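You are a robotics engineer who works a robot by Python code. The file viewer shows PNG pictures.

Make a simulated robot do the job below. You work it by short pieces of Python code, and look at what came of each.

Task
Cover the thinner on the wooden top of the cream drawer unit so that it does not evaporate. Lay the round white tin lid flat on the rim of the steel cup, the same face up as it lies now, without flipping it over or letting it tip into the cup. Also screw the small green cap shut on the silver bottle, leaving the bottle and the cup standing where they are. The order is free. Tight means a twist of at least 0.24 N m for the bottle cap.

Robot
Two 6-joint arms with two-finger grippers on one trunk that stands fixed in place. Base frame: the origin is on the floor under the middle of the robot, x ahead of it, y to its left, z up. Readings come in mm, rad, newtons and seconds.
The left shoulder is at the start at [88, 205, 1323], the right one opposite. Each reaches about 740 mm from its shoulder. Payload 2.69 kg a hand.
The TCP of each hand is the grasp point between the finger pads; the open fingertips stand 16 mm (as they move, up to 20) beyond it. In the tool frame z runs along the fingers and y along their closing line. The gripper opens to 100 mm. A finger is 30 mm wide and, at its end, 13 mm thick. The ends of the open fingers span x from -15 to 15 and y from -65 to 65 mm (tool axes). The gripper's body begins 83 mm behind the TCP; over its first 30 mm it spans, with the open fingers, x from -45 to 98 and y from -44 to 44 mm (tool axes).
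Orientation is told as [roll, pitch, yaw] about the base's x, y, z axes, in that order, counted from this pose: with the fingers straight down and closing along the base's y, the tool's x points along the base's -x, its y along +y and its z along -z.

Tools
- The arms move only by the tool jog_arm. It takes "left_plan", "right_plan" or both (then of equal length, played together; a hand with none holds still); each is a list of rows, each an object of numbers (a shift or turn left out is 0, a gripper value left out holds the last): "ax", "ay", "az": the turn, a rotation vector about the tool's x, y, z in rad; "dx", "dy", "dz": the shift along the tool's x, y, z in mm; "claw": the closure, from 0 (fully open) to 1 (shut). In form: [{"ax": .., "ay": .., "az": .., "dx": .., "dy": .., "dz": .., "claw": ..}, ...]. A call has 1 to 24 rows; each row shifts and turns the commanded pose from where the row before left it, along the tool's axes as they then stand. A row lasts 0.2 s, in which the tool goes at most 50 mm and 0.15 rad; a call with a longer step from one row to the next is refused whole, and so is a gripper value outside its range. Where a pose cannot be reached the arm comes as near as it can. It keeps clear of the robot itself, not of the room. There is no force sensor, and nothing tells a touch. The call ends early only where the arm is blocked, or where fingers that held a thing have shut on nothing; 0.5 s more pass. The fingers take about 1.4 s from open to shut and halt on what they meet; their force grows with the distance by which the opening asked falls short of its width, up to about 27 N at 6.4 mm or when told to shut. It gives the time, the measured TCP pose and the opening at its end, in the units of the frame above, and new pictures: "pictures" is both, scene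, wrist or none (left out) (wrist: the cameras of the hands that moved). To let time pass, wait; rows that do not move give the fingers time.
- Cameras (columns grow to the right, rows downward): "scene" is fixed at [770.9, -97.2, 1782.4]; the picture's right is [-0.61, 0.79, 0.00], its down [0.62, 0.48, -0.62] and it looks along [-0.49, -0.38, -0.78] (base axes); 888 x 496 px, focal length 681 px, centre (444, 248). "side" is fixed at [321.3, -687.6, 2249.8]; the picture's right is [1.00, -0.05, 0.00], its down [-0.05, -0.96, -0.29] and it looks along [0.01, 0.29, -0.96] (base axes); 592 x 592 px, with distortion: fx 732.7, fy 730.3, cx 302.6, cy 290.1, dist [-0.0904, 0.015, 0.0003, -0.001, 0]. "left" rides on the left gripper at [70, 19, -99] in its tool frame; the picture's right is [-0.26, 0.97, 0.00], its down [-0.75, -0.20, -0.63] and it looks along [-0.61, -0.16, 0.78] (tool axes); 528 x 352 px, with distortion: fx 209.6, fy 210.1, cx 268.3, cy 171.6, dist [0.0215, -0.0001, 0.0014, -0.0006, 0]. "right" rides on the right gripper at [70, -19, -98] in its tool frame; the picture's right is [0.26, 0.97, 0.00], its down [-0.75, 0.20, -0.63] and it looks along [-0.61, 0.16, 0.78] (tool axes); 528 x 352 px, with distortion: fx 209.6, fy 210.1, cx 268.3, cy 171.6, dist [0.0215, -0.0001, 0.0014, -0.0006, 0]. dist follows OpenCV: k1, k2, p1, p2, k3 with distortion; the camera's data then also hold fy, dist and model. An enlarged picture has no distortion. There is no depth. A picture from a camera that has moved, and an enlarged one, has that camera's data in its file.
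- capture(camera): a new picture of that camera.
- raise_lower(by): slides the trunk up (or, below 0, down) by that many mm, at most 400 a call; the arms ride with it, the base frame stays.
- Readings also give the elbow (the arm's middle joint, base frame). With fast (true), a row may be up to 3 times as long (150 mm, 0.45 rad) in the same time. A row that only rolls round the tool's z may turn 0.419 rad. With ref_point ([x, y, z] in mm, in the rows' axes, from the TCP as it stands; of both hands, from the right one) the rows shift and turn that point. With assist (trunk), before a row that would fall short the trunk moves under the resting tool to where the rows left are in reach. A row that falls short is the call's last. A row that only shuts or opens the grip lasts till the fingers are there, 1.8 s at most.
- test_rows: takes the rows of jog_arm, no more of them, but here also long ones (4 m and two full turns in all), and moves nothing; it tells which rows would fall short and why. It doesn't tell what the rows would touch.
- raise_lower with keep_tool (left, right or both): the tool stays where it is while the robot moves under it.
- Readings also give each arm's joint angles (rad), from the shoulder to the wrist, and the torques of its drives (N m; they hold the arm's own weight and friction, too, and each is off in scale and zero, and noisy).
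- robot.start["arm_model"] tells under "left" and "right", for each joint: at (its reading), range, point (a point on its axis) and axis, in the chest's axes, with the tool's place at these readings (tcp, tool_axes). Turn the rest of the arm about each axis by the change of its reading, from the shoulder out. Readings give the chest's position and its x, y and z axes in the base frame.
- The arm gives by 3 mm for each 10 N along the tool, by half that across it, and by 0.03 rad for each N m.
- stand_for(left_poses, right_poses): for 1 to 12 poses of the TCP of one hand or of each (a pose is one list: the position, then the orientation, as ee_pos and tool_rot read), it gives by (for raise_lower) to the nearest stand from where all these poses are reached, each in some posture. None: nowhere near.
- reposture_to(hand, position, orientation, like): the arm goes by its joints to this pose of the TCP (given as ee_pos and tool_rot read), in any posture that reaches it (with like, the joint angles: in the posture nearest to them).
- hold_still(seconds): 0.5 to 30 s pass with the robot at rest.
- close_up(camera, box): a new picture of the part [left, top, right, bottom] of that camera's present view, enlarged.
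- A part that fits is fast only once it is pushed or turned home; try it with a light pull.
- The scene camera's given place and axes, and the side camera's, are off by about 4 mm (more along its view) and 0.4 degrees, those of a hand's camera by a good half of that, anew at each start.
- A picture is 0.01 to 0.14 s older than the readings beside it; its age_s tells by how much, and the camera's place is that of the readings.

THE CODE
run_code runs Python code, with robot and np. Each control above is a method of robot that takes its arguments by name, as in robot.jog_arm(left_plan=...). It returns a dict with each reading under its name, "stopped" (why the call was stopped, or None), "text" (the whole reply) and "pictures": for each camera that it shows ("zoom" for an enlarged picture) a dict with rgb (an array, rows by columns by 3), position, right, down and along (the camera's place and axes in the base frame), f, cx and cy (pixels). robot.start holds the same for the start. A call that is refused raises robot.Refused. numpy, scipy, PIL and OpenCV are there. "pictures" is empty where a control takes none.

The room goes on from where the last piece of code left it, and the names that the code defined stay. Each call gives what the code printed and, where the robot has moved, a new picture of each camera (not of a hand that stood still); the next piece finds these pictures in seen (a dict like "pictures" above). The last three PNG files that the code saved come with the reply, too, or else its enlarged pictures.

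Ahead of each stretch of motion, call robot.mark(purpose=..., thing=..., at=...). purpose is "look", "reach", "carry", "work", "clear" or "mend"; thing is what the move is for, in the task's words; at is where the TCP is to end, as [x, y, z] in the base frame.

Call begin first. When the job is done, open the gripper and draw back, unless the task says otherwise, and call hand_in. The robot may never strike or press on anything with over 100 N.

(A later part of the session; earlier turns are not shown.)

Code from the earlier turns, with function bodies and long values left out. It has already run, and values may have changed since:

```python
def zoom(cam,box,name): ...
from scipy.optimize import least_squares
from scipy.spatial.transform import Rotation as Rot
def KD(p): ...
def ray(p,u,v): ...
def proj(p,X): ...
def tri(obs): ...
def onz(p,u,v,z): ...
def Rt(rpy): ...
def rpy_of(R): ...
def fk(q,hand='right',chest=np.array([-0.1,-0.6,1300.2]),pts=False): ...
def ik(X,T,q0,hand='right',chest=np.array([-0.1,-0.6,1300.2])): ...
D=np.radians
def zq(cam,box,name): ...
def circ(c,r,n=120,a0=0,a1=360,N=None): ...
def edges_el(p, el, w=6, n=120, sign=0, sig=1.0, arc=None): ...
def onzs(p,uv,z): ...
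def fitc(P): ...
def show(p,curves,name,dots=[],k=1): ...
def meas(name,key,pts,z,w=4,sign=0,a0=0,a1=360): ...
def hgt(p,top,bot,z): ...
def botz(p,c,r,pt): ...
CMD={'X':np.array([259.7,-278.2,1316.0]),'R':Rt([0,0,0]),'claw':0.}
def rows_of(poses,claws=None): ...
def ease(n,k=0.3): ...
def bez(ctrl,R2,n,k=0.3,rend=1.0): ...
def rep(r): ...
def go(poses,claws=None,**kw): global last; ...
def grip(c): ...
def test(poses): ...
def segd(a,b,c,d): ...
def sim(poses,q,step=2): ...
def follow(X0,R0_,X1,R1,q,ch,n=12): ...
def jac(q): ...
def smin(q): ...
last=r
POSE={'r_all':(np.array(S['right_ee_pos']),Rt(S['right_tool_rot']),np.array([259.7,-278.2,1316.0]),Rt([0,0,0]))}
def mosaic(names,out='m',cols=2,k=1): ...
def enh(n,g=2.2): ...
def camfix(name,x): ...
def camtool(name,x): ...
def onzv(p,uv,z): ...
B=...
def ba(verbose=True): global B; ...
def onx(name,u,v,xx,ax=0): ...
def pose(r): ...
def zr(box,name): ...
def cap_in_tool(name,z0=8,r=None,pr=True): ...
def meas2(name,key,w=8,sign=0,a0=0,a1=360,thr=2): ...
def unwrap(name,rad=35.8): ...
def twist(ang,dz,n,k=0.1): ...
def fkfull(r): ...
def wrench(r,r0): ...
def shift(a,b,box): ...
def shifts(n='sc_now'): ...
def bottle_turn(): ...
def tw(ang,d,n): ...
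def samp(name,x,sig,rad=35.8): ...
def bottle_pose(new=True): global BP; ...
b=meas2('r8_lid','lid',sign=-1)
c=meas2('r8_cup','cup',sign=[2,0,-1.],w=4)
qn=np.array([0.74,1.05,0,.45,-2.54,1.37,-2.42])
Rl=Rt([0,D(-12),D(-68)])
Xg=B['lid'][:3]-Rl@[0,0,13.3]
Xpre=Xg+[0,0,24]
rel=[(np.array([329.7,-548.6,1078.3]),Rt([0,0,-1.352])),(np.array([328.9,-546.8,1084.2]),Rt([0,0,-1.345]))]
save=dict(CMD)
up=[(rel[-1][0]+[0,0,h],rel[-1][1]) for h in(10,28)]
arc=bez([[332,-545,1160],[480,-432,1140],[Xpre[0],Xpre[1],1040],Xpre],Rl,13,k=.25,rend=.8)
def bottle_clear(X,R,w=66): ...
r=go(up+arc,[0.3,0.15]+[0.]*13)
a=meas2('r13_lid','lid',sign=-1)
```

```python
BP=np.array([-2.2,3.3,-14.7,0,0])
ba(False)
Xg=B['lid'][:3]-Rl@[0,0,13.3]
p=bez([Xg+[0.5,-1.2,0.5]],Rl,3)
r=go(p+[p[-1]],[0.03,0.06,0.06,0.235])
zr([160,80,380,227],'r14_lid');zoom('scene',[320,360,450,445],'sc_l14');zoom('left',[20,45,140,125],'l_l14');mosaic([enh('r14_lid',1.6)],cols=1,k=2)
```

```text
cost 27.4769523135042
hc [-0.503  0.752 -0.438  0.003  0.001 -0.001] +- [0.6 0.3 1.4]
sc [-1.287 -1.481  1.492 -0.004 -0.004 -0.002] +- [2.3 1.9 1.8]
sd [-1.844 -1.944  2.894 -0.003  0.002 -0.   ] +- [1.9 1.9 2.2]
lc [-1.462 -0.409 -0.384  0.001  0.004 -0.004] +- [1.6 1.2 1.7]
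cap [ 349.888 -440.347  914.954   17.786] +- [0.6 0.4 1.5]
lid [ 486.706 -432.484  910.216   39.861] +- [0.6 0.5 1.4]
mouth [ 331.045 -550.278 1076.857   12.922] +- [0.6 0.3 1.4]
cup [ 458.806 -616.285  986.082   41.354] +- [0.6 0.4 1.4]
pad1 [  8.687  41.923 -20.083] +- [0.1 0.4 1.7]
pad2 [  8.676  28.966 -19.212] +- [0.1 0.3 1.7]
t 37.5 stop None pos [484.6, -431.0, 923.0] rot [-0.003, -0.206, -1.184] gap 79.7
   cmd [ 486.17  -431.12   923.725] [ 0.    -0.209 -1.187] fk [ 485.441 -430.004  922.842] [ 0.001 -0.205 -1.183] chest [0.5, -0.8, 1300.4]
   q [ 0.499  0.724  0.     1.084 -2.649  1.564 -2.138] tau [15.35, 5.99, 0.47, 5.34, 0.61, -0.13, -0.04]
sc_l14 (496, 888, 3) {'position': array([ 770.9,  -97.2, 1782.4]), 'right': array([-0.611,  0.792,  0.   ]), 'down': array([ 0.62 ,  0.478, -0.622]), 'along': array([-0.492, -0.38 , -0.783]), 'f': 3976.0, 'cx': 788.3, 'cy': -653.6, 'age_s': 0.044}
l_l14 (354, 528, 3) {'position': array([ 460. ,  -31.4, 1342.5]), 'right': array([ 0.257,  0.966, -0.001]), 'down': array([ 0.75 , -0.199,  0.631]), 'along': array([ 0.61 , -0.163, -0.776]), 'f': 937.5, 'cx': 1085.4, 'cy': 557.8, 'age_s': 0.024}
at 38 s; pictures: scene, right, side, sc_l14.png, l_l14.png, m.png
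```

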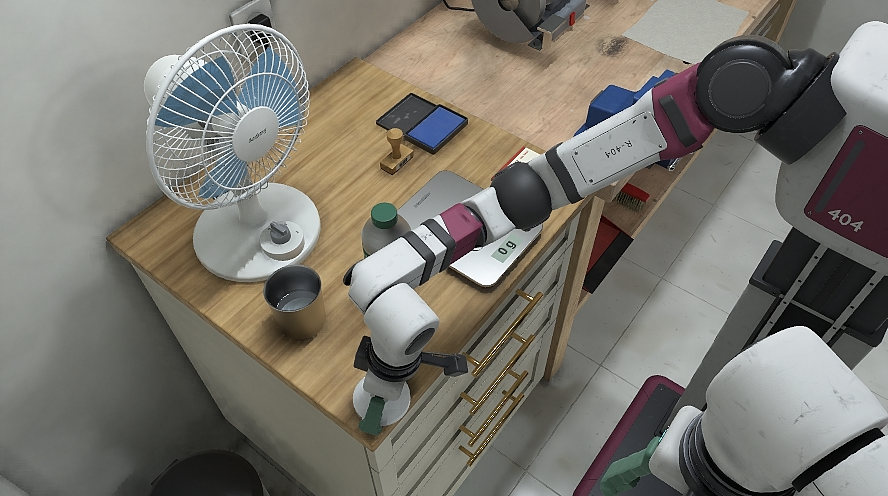

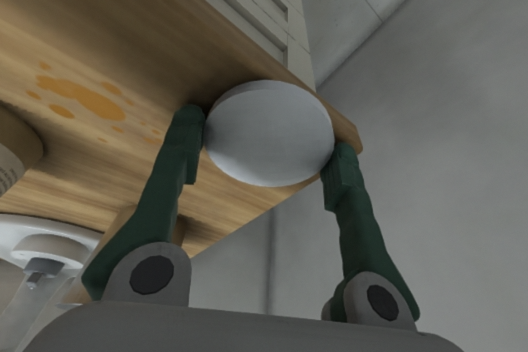

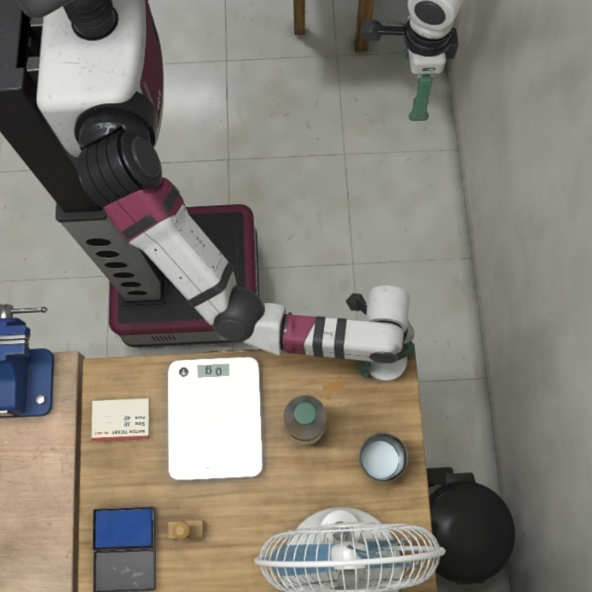

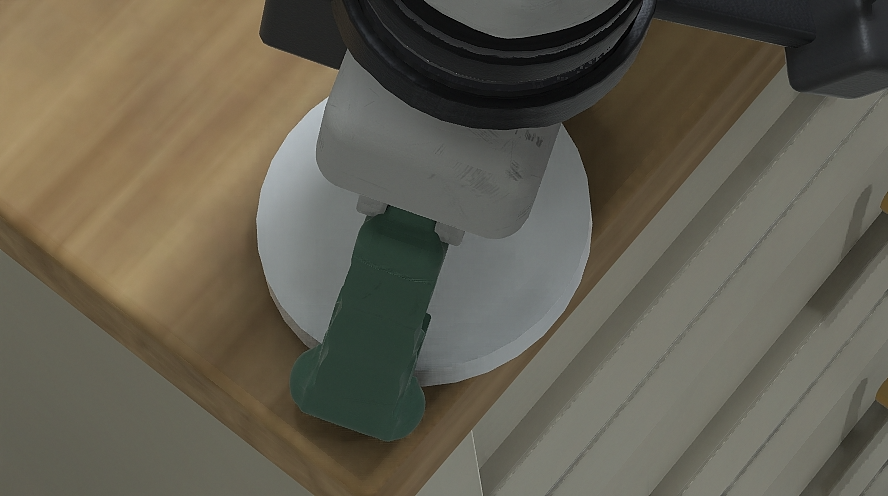

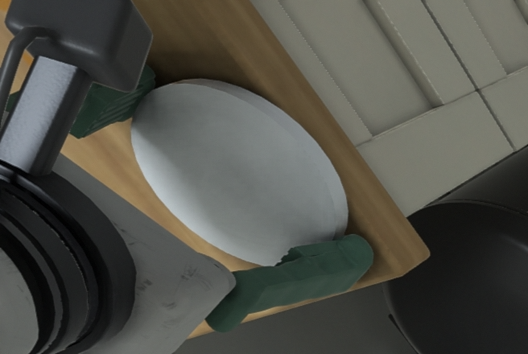

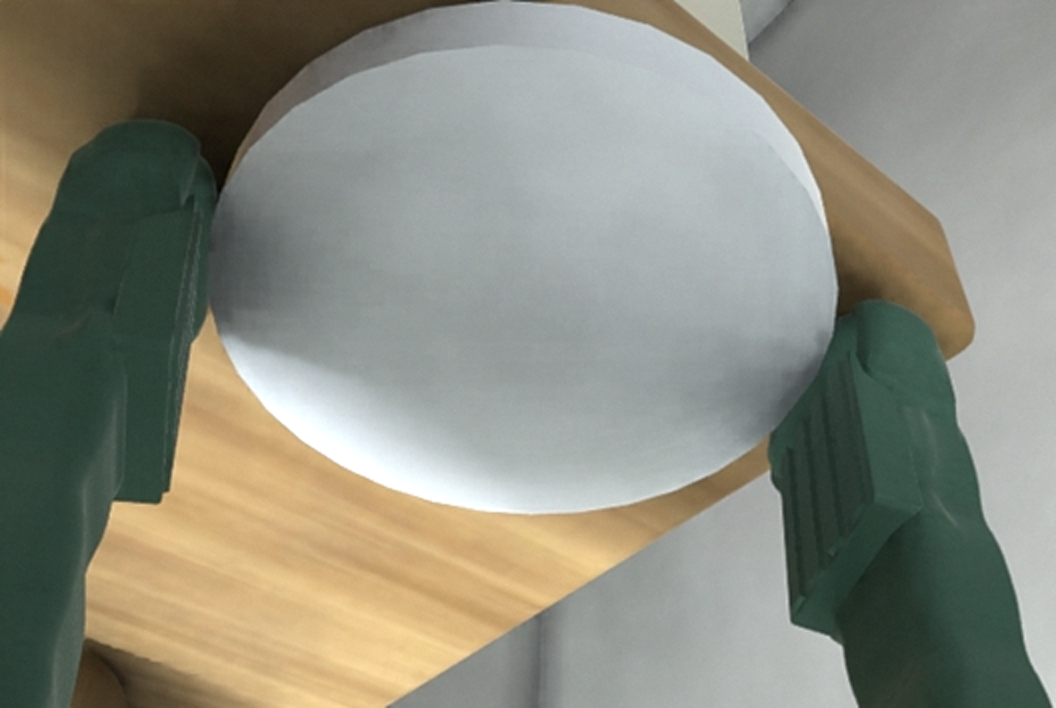

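```python
def lid_in_tool(name,x0=None):
    p=camtool(name,B);r=B['lid'][3];x=np.array([0,0,13,0,0.]) if x0 is None else x0.copy()
    Nf=lambda x:Rl.T@Rot.from_rotvec([x[3],x[4],0]).as_matrix()
    for w in (7,3,2):
        e,st=edges_el(p,proj(p,circ(x[:3],r,120,N=Nf(x))),w,sign=[0,0,-3.]);e=e[st>4]
        d=((e[:,0]-p['cx'])/p['f'])[:,None]*p['right']+((e[:,1]-p['cy'])/p['f'])[:,None]*p['down']+p['along']
        def f(x):
            n=Nf(x)[:,2];P=p['position']+d*(((x[:3]-p['position'])@n)/(d@n))[:,None];return np.linalg.norm(P-x[:3],axis=1)-r
        s=least_squares(f,x,loss='cauchy',f_scale=.15,x_scale=[1,1,1,.02,.02]);x=s.x
    X,R=POSE[name][:2]
    print('lid in tool',x[:3],'tilt deg',np.degrees(x[3:]),'res',np.median(abs(s.fun)).round(2),len(e),'world',X+R@x[:3]);return x
L0=lid_in_tool('r14_lid')
robot.mark(purpose='carry',thing='round white tin lid',at=[458,-614,1008])
X=CMD['X'];p=bez([X+[0,0,18],X+[-1,-8,36]],Rl,4)
r=go(p);zr([160,75,380,222],'r15_lid');L1=lid_in_tool('r15_lid',L0);zoom('left',[0,45,140,145],'l_l15');mosaic([enh('r15_lid',1.4)],cols=1,k=2)
```

```text
lid in tool [-0.254  0.154 12.49 ] tilt deg [-0.172 -0.115] res 0.06 95 world [ 485.935 -432.82   910.73 ]
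t 38.7 stop None pos [484.0, -438.6, 957.7] rot [0.001, -0.205, -1.183] gap 79.7
   cmd [ 485.17  -439.12   959.725] [ 0.    -0.209 -1.187] fk [ 485.041 -438.709  958.257] [ 0.    -0.207 -1.184] chest [0.6, -0.8, 1300.4]
   q [ 0.517  0.789  0.     1.148 -2.595  1.651 -2.129] tau [15.56, 6.86, 0.56, 4.73, 0.67, -0.06, -0.09]
lid in tool [-0.356  0.176 12.669] tilt deg [-0.249 -0.16 ] res 0.06 96 world [ 485.485 -441.198  945.706]
l_l15 (354, 528, 3) {'position': array([ 460.1,  -31.5, 1342.4]), 'right': array([ 0.257,  0.966, -0.001]), 'down': array([ 0.75 , -0.199,  0.631]), 'along': array([ 0.61 , -0.163, -0.776]), 'f': 752.8, 'cx': 949.7, 'cy': 447.9, 'age_s': 0.042}
at 39 s; pictures: scene, right, side, l_l15.png, m.png
```

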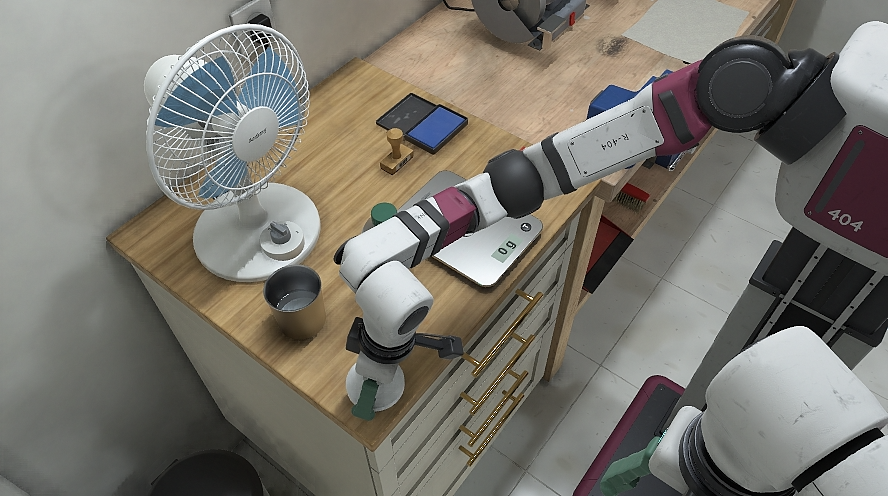

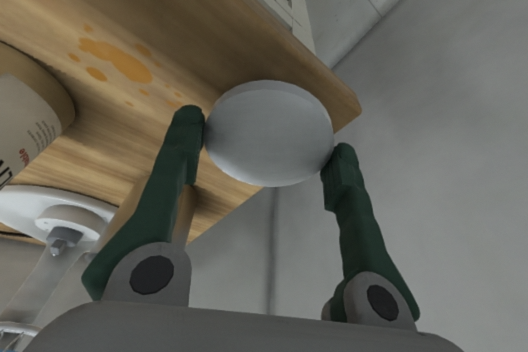

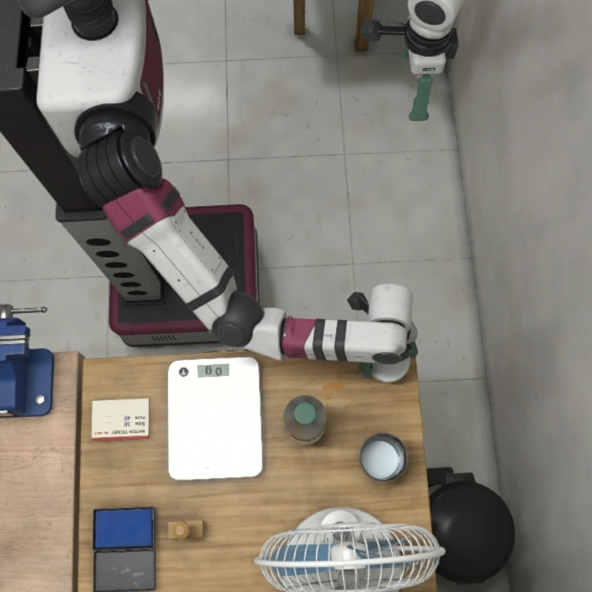

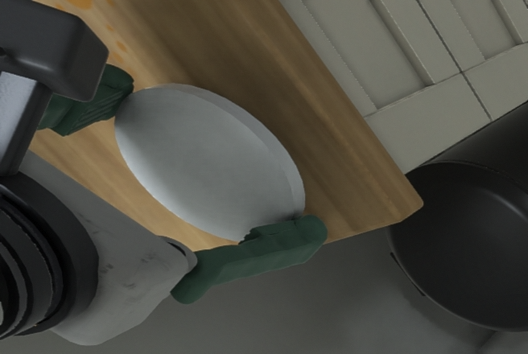

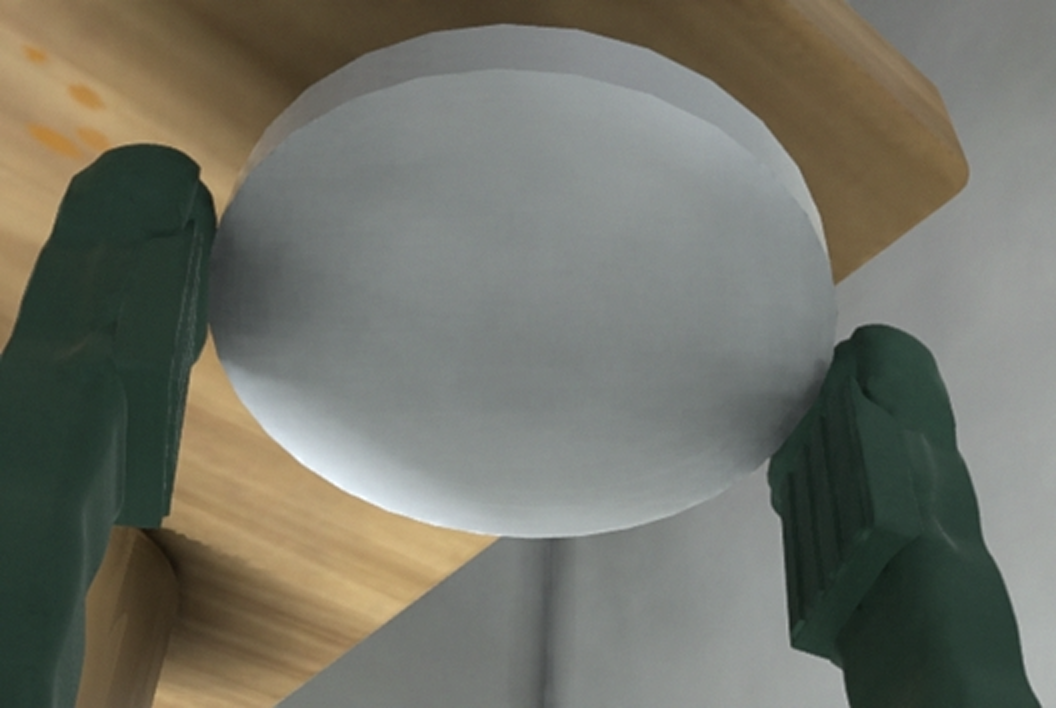

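```python
Xp=B['cup'][:3]+[0,0,9.6]-Rl@L1[:3];print(Xp)
Xh=Xp+[0.6,-0.6,14]
p=bez([[484,-450,1030],[476,-520,1052],[Xh[0]+2,Xh[1]+6,1045],Xh],Rl,11)
cl=[round(bottle_clear(*a,w=56)) for a in p];print(cl)
cc=[(round(np.linalg.norm(a[0][:2]-Xp[:2])),round(a[0][2]-Xp[2])) for a in p];print(cc)
sim(p,np.array(last['right_joint angles']),3)
t=robot.test_rows(right_plan=rows_of(p))['text'];print(t)
assert min(cl)>20 and 'every row' in t and all(h>12 for d,h in cc if d<120)
r=go(p);zr([160,60,380,207],'r16_lid');L2=lid_in_tool('r16_lid',L1)
zoom('scene',[240,245,350,345],'sc_c16');zoom('side',[350,424,416,490],'sd_c16');mosaic([enh('r16_lid',1.4)],cols=1,k=2)
```

```text
[ 457.526 -613.586 1008.   ]
[93, 90, 84, 75, 63, 51, 45, 48, 46, 36, 33]
[(175, -42), (171, -28), (159, -8), (140, 10), (116, 22), (91, 29), (65, 32), (38, 31), (16, 26), (3, 20), (1, 14)]
[ 485. -440.  966.] [ 0.53  0.8   0.    1.16 -2.59  1.67 -2.12] 0.0 elb [ 229. -404. 1149.] forearm-bottle 164 hand-bottle 187
[ 481. -476. 1018.] [ 0.57  0.94  0.    1.14 -2.48  1.73 -2.18] 0.0 elb [ 228. -428. 1182.] forearm-bottle 166 hand-bottle 165
[ 470. -550. 1040.] [ 0.62  1.07  0.    0.88 -2.41  1.63 -2.39] 0.0 elb [ 224. -447. 1217.] forearm-bottle 167 hand-bottle 134
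[ 459. -611. 1028.] [ 0.75  1.09  0.    0.47 -2.45  1.43 -2.66] 0.0 elb [ 240. -445. 1242.] forearm-bottle 162 hand-bottle 133
[ 458. -614. 1022.] [ 0.76  1.09  0.    0.42 -2.46  1.4  -2.69] 0.0 elb [ 243. -444. 1244.] forearm-bottle 159 hand-bottle 133
every row is in reach
t 41.2 stop None pos [458.4, -613.7, 1021.3] rot [0.001, -0.205, -1.183] gap 79.7
   cmd [ 458.126 -614.186 1022.   ] [ 0.    -0.209 -1.187] fk [ 459.01  -613.856 1021.449] [ 0.    -0.206 -1.184] chest [0.8, -1.0, 1300.4]
   q [ 0.764  1.087  0.     0.415 -2.459  1.398 -2.691] tau [13.75, 8.19, 0.58, 5.14, 0.68, -0.08, 0.02]
lid in tool [-0.286  0.151 12.554] tilt deg [-0.169 -0.119] res 0.05 102 world [ 459.443 -616.123 1009.157]
sc_c16 (496, 888, 3) {'position': array([ 770.9,  -97.2, 1782.4]), 'right': array([-0.611,  0.792,  0.   ]), 'down': array([ 0.62 ,  0.478, -0.622]), 'along': array([-0.492, -0.38 , -0.783]), 'f': 3379.6, 'cx': 1183.0, 'cy': 14.9, 'age_s': 0.034}
sd_c16 (592, 592, 3) {'position': array([ 321.3, -687.6, 2249.8]), 'right': array([ 0.999, -0.05 ,  0.   ]), 'down': array([-0.048, -0.957, -0.288]), 'along': array([ 0.014,  0.287, -0.958]), 'f': 6412.7, 'cx': -413.6, 'cy': -1179.6, 'age_s': 0.03}
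at 41 s; pictures: scene, right, side, sc_c16.png, sd_c16.png, m.png
```

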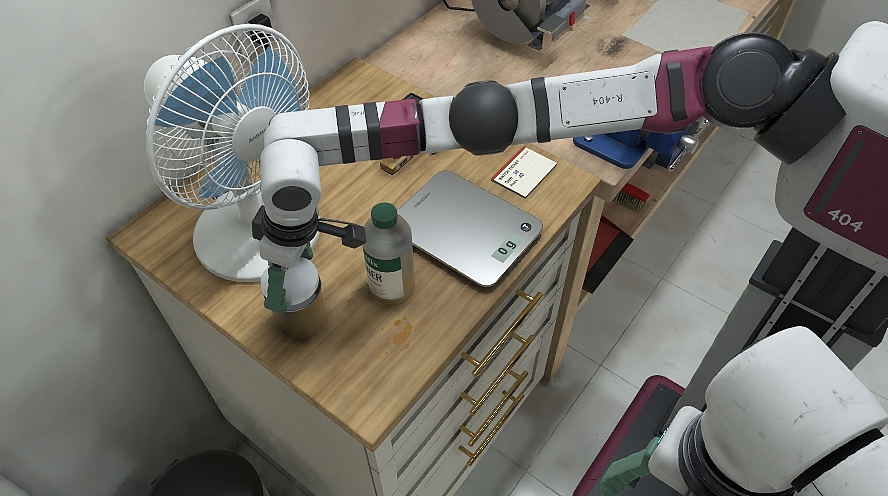

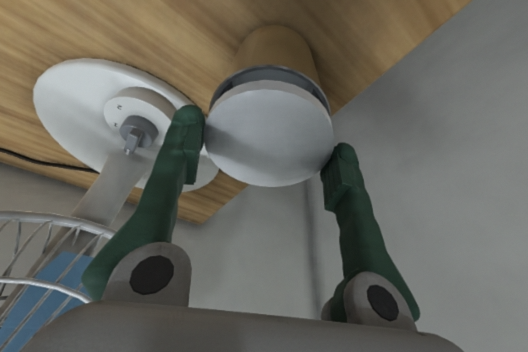

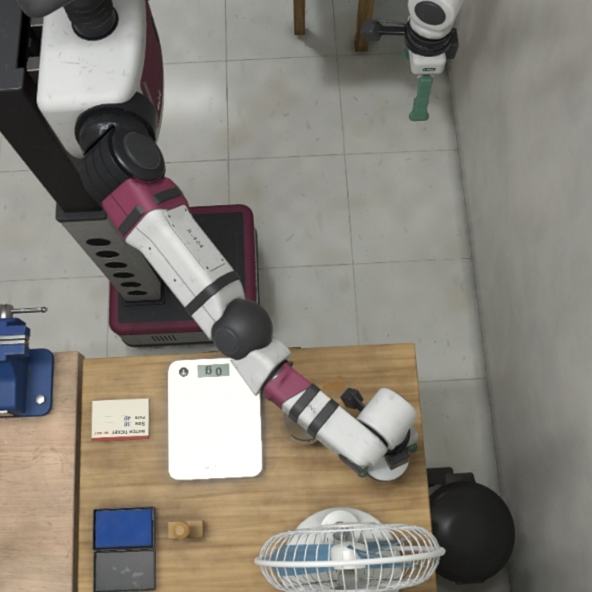

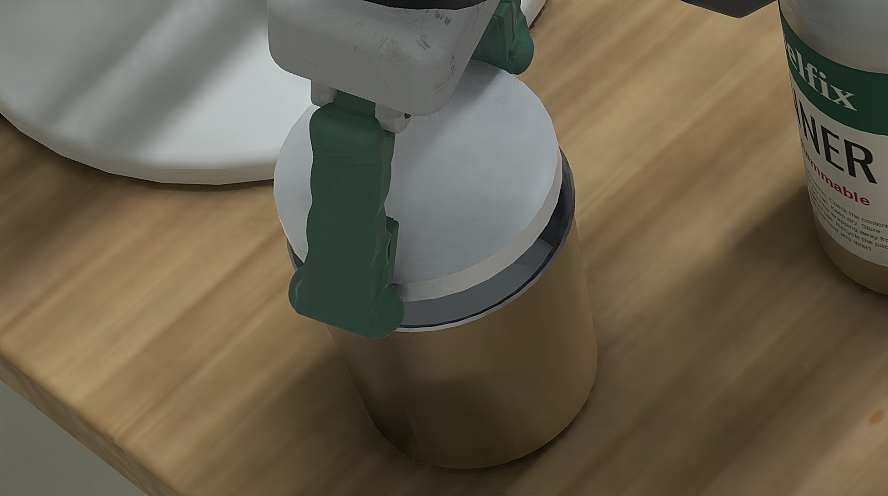

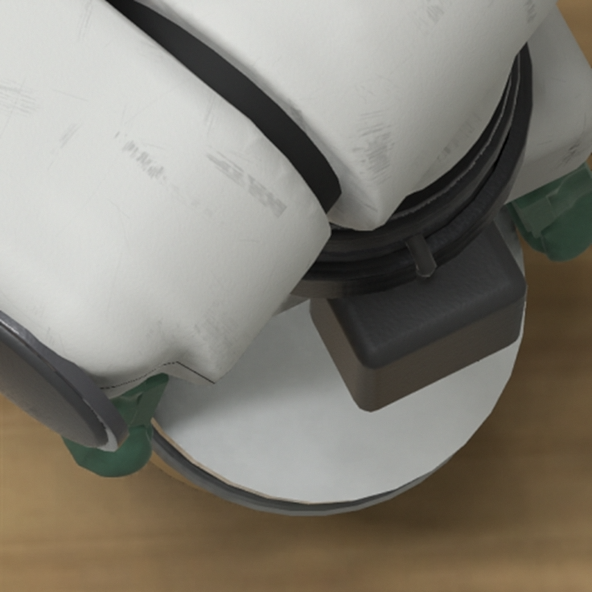

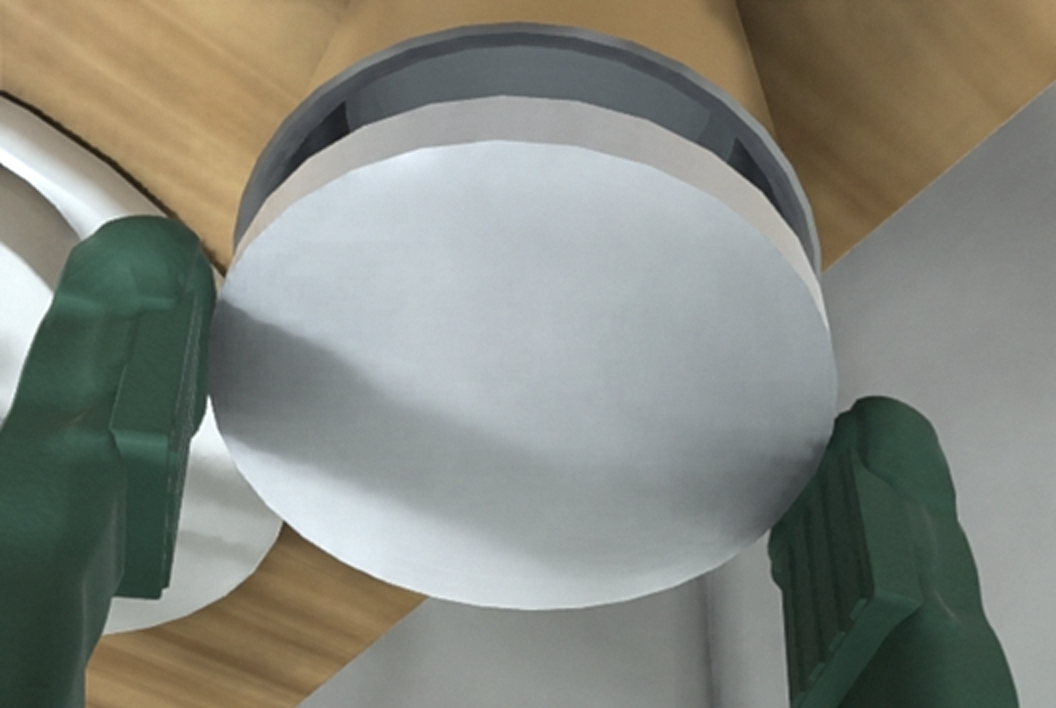

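```python
def arcfit(name,c,r,arcs,sign,w=6,thr=2):
    p=camfix(name,B);c=np.array(c,float)
    for ww in (w,3):
        e,st=edges_el(p,proj(p,circ(c,r,180)),ww,sign=sign);ang=np.arange(180)*2
        m=np.any([(ang-a0)%360<=a1-a0 for a0,a1 in arcs],0);e=e[(st>thr)&m]
        s=least_squares(lambda x:np.linalg.norm(onzv(p,e,c[2])[:,:2]-x,axis=1)-r,c[:2],loss='cauchy',f_scale=.15);c[:2]=s.x
    print(name,c,np.median(abs(s.fun)).round(3),len(e));return show(p,[],None,[e])
print('cup',B['cup'])
a=arcfit('r16_lid',B['cup'][:3],B['cup'][3],[(55,195)],[2,0,-2.])
b=arcfit('sd_c16',[459.4,-616.1,1009.2],39.86,[(215,345)],[0,0,-3.])
c=arcfit('sc_c16',[459.4,-616.1,1009.2],39.86,[(45,195),(280,335)],[0,0,-3.])
d=arcfit('sd_cup',B['cup'][:3],B['cup'][3],[(0,360)],0);e=arcfit('sc_cup',B['cup'][:3],B['cup'][3],[(0,360)],0,w=3)
mosaic([a,b,c])
```

```text
cup [ 458.806 -616.285  986.082   41.354]
r16_lid [ 459.092 -616.344  986.082] 0.055 70
sd_c16 [ 458.959 -616.3   1009.2  ] 0.167 65
sc_c16 [ 459.289 -615.85  1009.2  ] 0.077 72
sd_cup [ 458.876 -616.256  986.082] 0.03 179
sc_cup [ 458.734 -616.219  986.082] 0.056 159
at 41 s; pictures: m.png
```

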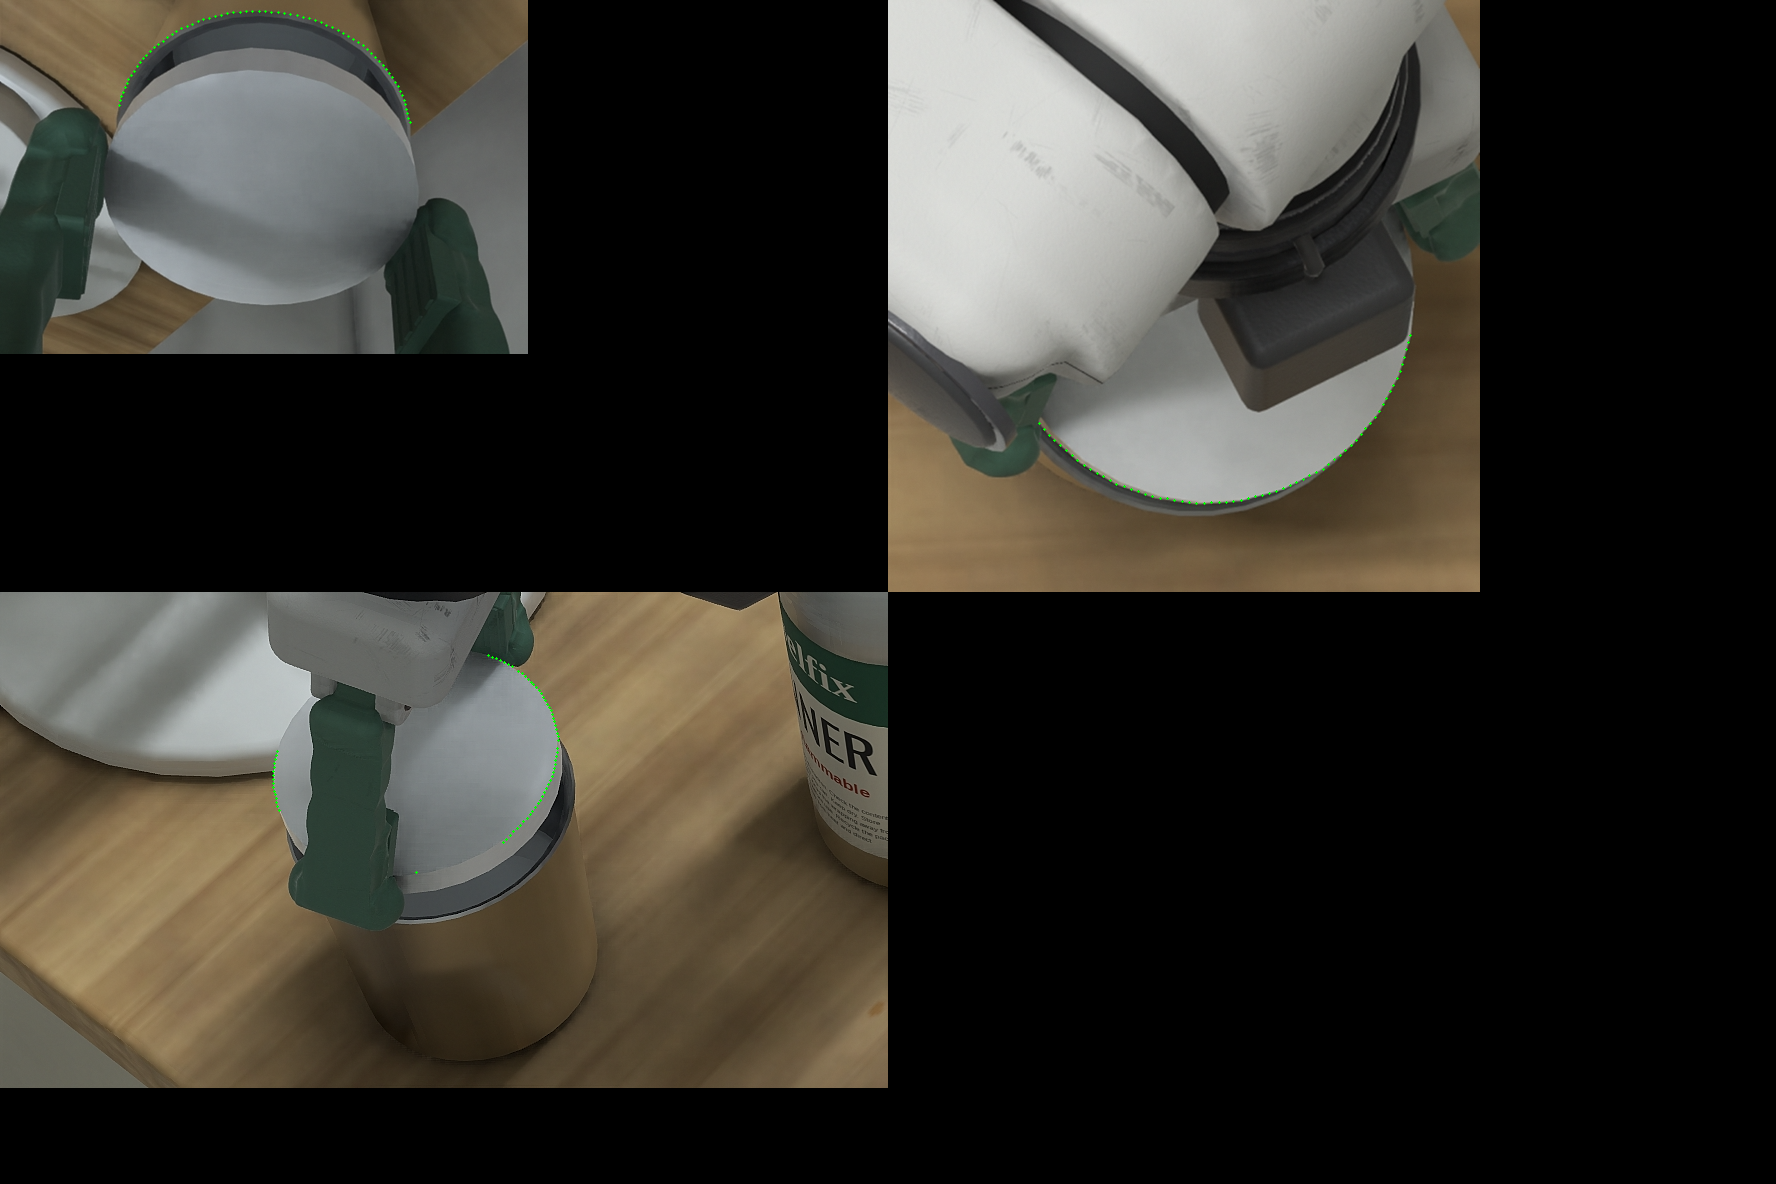

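```python
p=bez([CMD['X']+[-0.3,-0.15,-13.8]],Rl,4)
r=go(p);zr([160,60,380,207],'r17_lid');L3=lid_in_tool('r17_lid',L2)
zoom('scene',[240,245,350,345],'sc_c17');zoom('side',[350,424,416,490],'sd_c17');mosaic([enh('r17_lid',1.4)],cols=1,k=2)
W=POSE['r17_lid'][0]+POSE['r17_lid'][1]@L3[:3]
a=arcfit('r17_lid',B['cup'][:3],B['cup'][3],[(75,175)],[2,0,-2.],w=3)
b=arcfit('sd_c17',W,39.86,[(215,345)],[0,0,-3.])
c=arcfit('sc_c17',W,39.86,[(45,195),(280,335)],[0,0,-3.])
```

```text
t 42.3 stop None pos [457.7, -613.8, 1008.6] rot [0.001, -0.207, -1.183] gap 79.7
   cmd [ 457.826 -614.336 1008.2  ] [ 0.    -0.209 -1.187] fk [ 458.837 -614.263 1009.296] [ 0.002 -0.209 -1.183] chest [0.1, -0.7, 1300.2]
   q [ 0.77   1.07   0.     0.367 -2.466  1.351 -2.709] tau [13.06, 7.09, 0.46, 3.47, 0.66, -0.18, -0.06]
lid in tool [-0.305  0.16  12.572] tilt deg [-0.065 -0.084] res 0.06 101 world [ 459.523 -616.634  996.781]
sc_c17 (496, 888, 3) {'position': array([ 770.9,  -97.2, 1782.4]), 'right': array([-0.611,  0.792,  0.   ]), 'down': array([ 0.62 ,  0.478, -0.622]), 'along': array([-0.492, -0.38 , -0.783]), 'f': 3379.6, 'cx': 1183.0, 'cy': 14.9, 'age_s': 0.019}
sd_c17 (592, 592, 3) {'position': array([ 321.3, -687.6, 2249.8]), 'right': array([ 0.999, -0.05 ,  0.   ]), 'down': array([-0.048, -0.957, -0.288]), 'along': array([ 0.014,  0.287, -0.958]), 'f': 6412.7, 'cx': -413.6, 'cy': -1179.6, 'age_s': 0.049}
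r17_lid [ 460.01  -616.627  986.082] 0.029 50
sd_c17 [ 459.129 -616.781  996.781] 0.116 34
sc_c17 [ 457.86  -616.319  996.781] 0.059 87
at 42 s; pictures: scene, right, side, sc_c17.png, sd_c17.png, m.png
```

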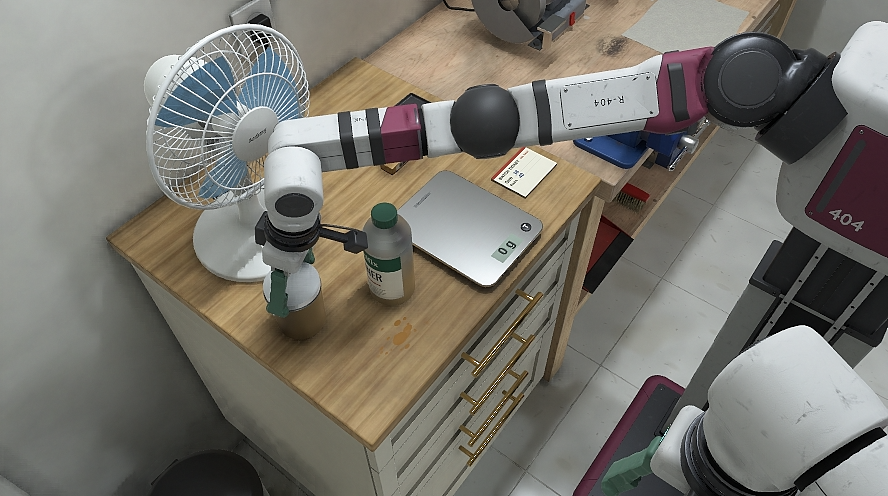

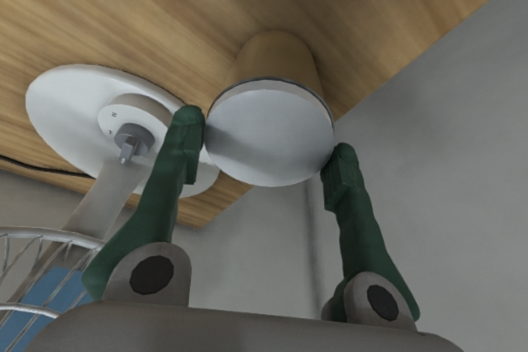

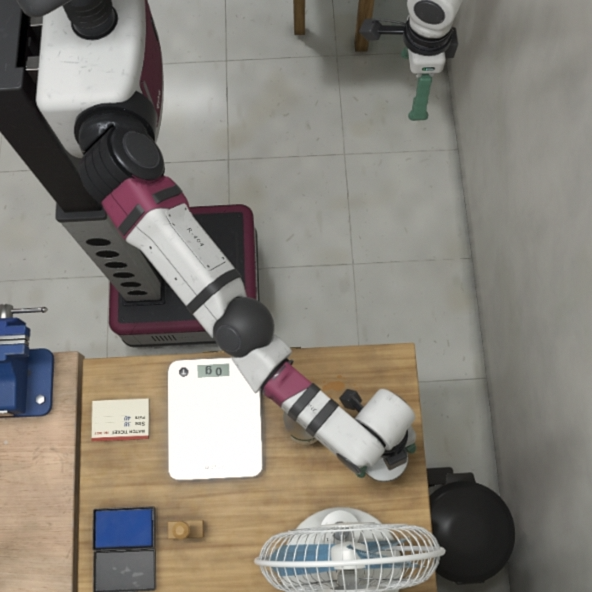

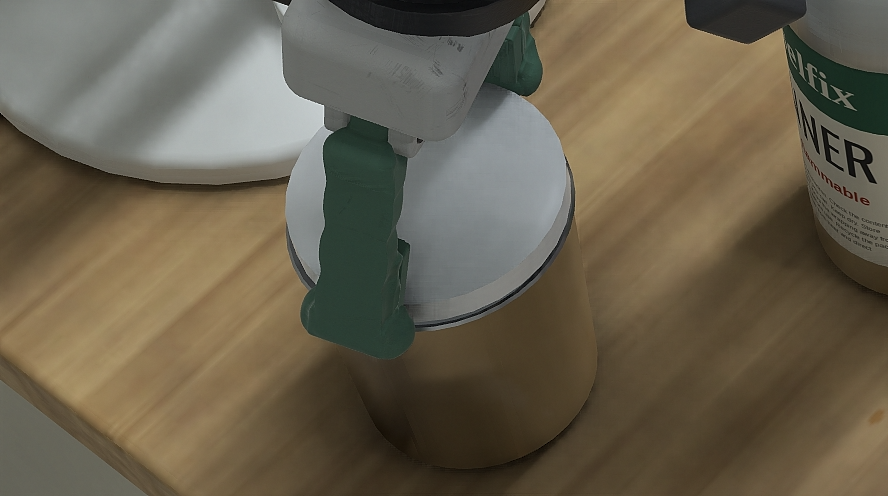

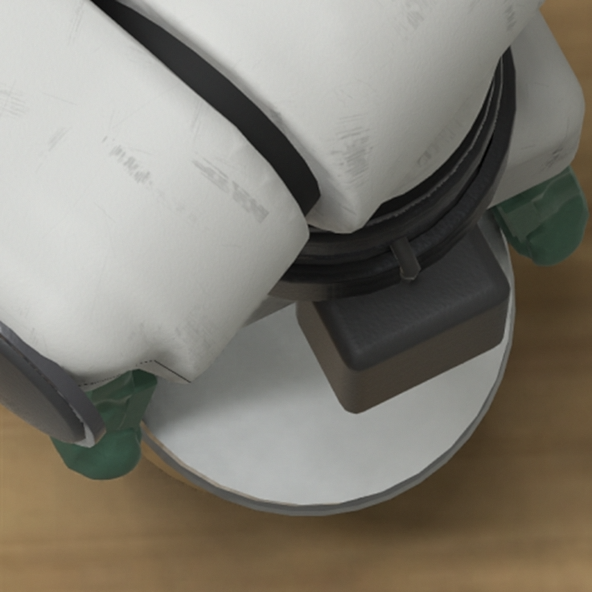

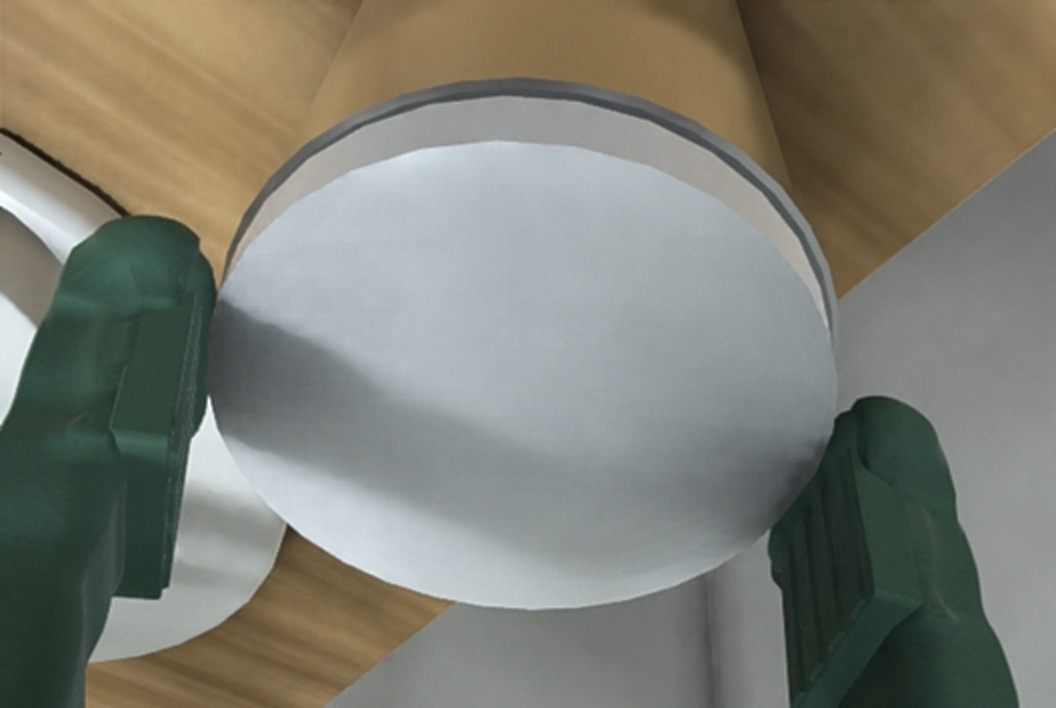

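```python
Xr=np.array([450,-440,1130.])
X=CMD['X'];p=bez([X+[0,0,70],X+[0,15,125],Xr],Rt([0,D(-5),D(-68)]),10)
cl=[round(bottle_clear(*a)) for a in p];t=robot.test_rows(right_plan=rows_of(p))['text'];print(cl,t,[(a[0]-X).round(0) for a in p[:3]])
assert min(cl)>18 and 'every row' in t
robot.mark(purpose='clear',thing='round white tin lid',at=Xr.tolist())
r=grip(0.0);assert r['right_finger_gap']>96
r=go(p)
zoom('scene',[240,245,350,345],'sc_c18');zoom('side',[270,385,420,495],'sd_c18');zr([60,0,400,227],'r18');mosaic(['r18'],cols=1,k=2)
b=arcfit('sd_c18',[458.8,-616.3,996.3],39.86,[(0,360)],[0,0,-3.],w=3)
c=arcfit('sc_c18',[458.8,-616.3,996.3],39.86,[(0,360)],[0,0,-3.],w=4)
```

```text
[29, 37, 56, 49, 47, 44, 55, 66, 75, 80] right hand would fall short: row 9 (row 9: joint 5 at its end (1 is at the shoulder); short by 11.0 mm and 0.017 rad; the last pose is in reach with the trunk moved by 50.0 mm; with assist the robot looks for a place from which the rows are in reach) [array([-0.,  0.,  9.]), array([-0.,  1., 28.]), array([-0.,  8., 58.])]
Traceback (most recent call last):
  File "code42", line 4, in <module>
    assert min(cl)>18 and 'every row' in t
           ^^^^^^^^^^^^^^^^^^^^^^^^^^^^^^^
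AssertionError
at 42 s; pictures: scene, side
```

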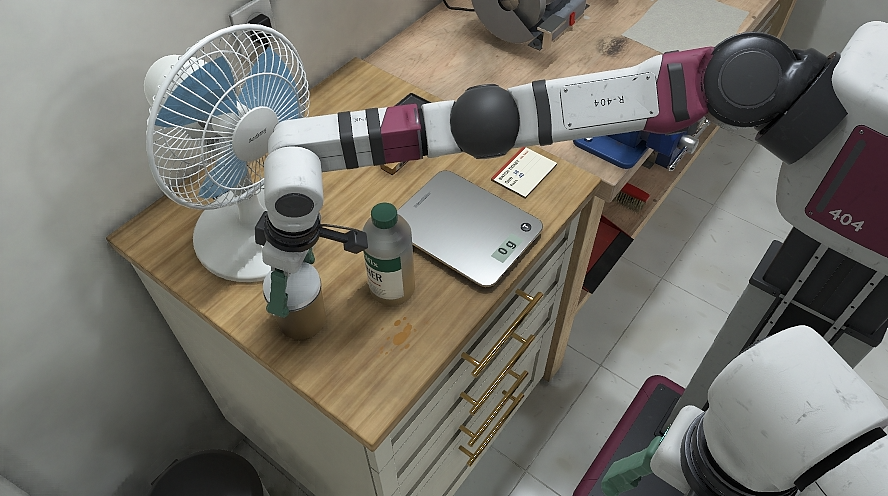

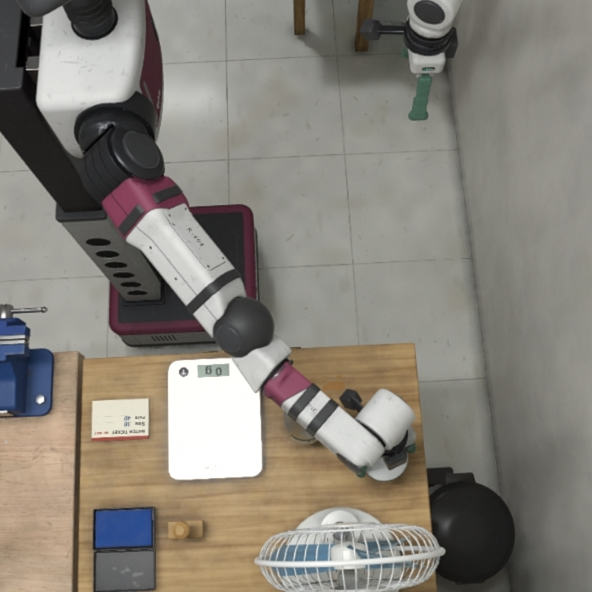

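```python
Xr=np.array([460,-450,1085.])
X=CMD['X'];p=bez([X+[0,0,55],X+[4,15,90],Xr],Rt([0,D(-3),D(-72)]),9)
cl=[round(bottle_clear(*a)) for a in p];t=robot.test_rows(right_plan=rows_of(p))['text'];print(cl,t,[(a[0]-X).round(0) for a in p[:3]])
assert min(cl)>18 and 'every row' in t
robot.mark(purpose='clear',thing='round white tin lid',at=Xr.tolist())
r=grip(0.0);assert r['right_finger_gap']>96
r=go(p)
zoom('scene',[240,245,350,345],'sc_c18');zoom('side',[270,385,420,495],'sd_c18');zr([60,60,400,287],'r18');mosaic(['r18'],cols=1,k=2)
b=arcfit('sd_c18',[458.8,-616.3,996.3],39.86,[(0,360)],[0,0,-3.],w=3)
c=arcfit('sc_c18',[458.8,-616.3,996.3],39.86,[(0,360)],[0,0,-3.],w=4)
```

```text
[30, 39, 49, 36, 30, 37, 47, 55, 60] every row is in reach [array([0., 0., 9.]), array([ 0.,  2., 29.]), array([ 1., 16., 56.])]
t 43.7 stop None pos [457.3, -614.1, 1007.4] rot [0.001, -0.207, -1.183] gap 99.7
   cmd [ 457.826 -614.336 1008.2  ] [ 0.    -0.209 -1.187] fk [ 458.046 -614.516 1006.615] [-0.    -0.208 -1.183] chest [0.5, -1.2, 1300.1]
   q [ 0.763  1.068  0.     0.37  -2.464  1.349 -2.707] tau [13.83, 8.56, 0.46, 5.16, 0.82, -0.17, 0.0]
t 46.0 stop None pos [458.5, -449.0, 1083.9] rot [0.003, -0.055, -1.254] gap 99.7
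   cmd [ 460. -450. 1085.] [ 0.    -0.052 -1.257] fk [ 458.249 -449.125 1084.463] [ 0.    -0.055 -1.252] chest [-0.9, -0.8, 1300.0]
   q [ 0.635  1.038  0.     1.21  -2.262  1.957 -2.047] tau [15.2, 6.95, 0.49, 3.26, 0.88, -0.02, -0.05]
sc_c18 (496, 888, 3) {'position': array([ 770.9,  -97.2, 1782.4]), 'right': array([-0.611,  0.792,  0.   ]), 'down': array([ 0.62 ,  0.478, -0.622]), 'along': array([-0.492, -0.38 , -0.783]), 'f': 3379.6, 'cx': 1183.0, 'cy': 14.9, 'age_s': 0.043}
sd_c18 (592, 592, 3) {'position': array([ 321.3, -687.6, 2249.8]), 'right': array([ 0.999, -0.05 ,  0.   ]), 'down': array([-0.048, -0.957, -0.288]), 'along': array([ 0.014,  0.287, -0.958]), 'f': 2865.8, 'cx': 128.0, 'cy': -296.4, 'age_s': 0.039}
sd_c18 [ 458.511 -615.952  996.3  ] 0.163 180
sc_c18 [ 457.707 -616.579  996.3  ] 0.057 178
at 46 s; pictures: scene, right, side, sc_c18.png, sd_c18.png, m.png
```

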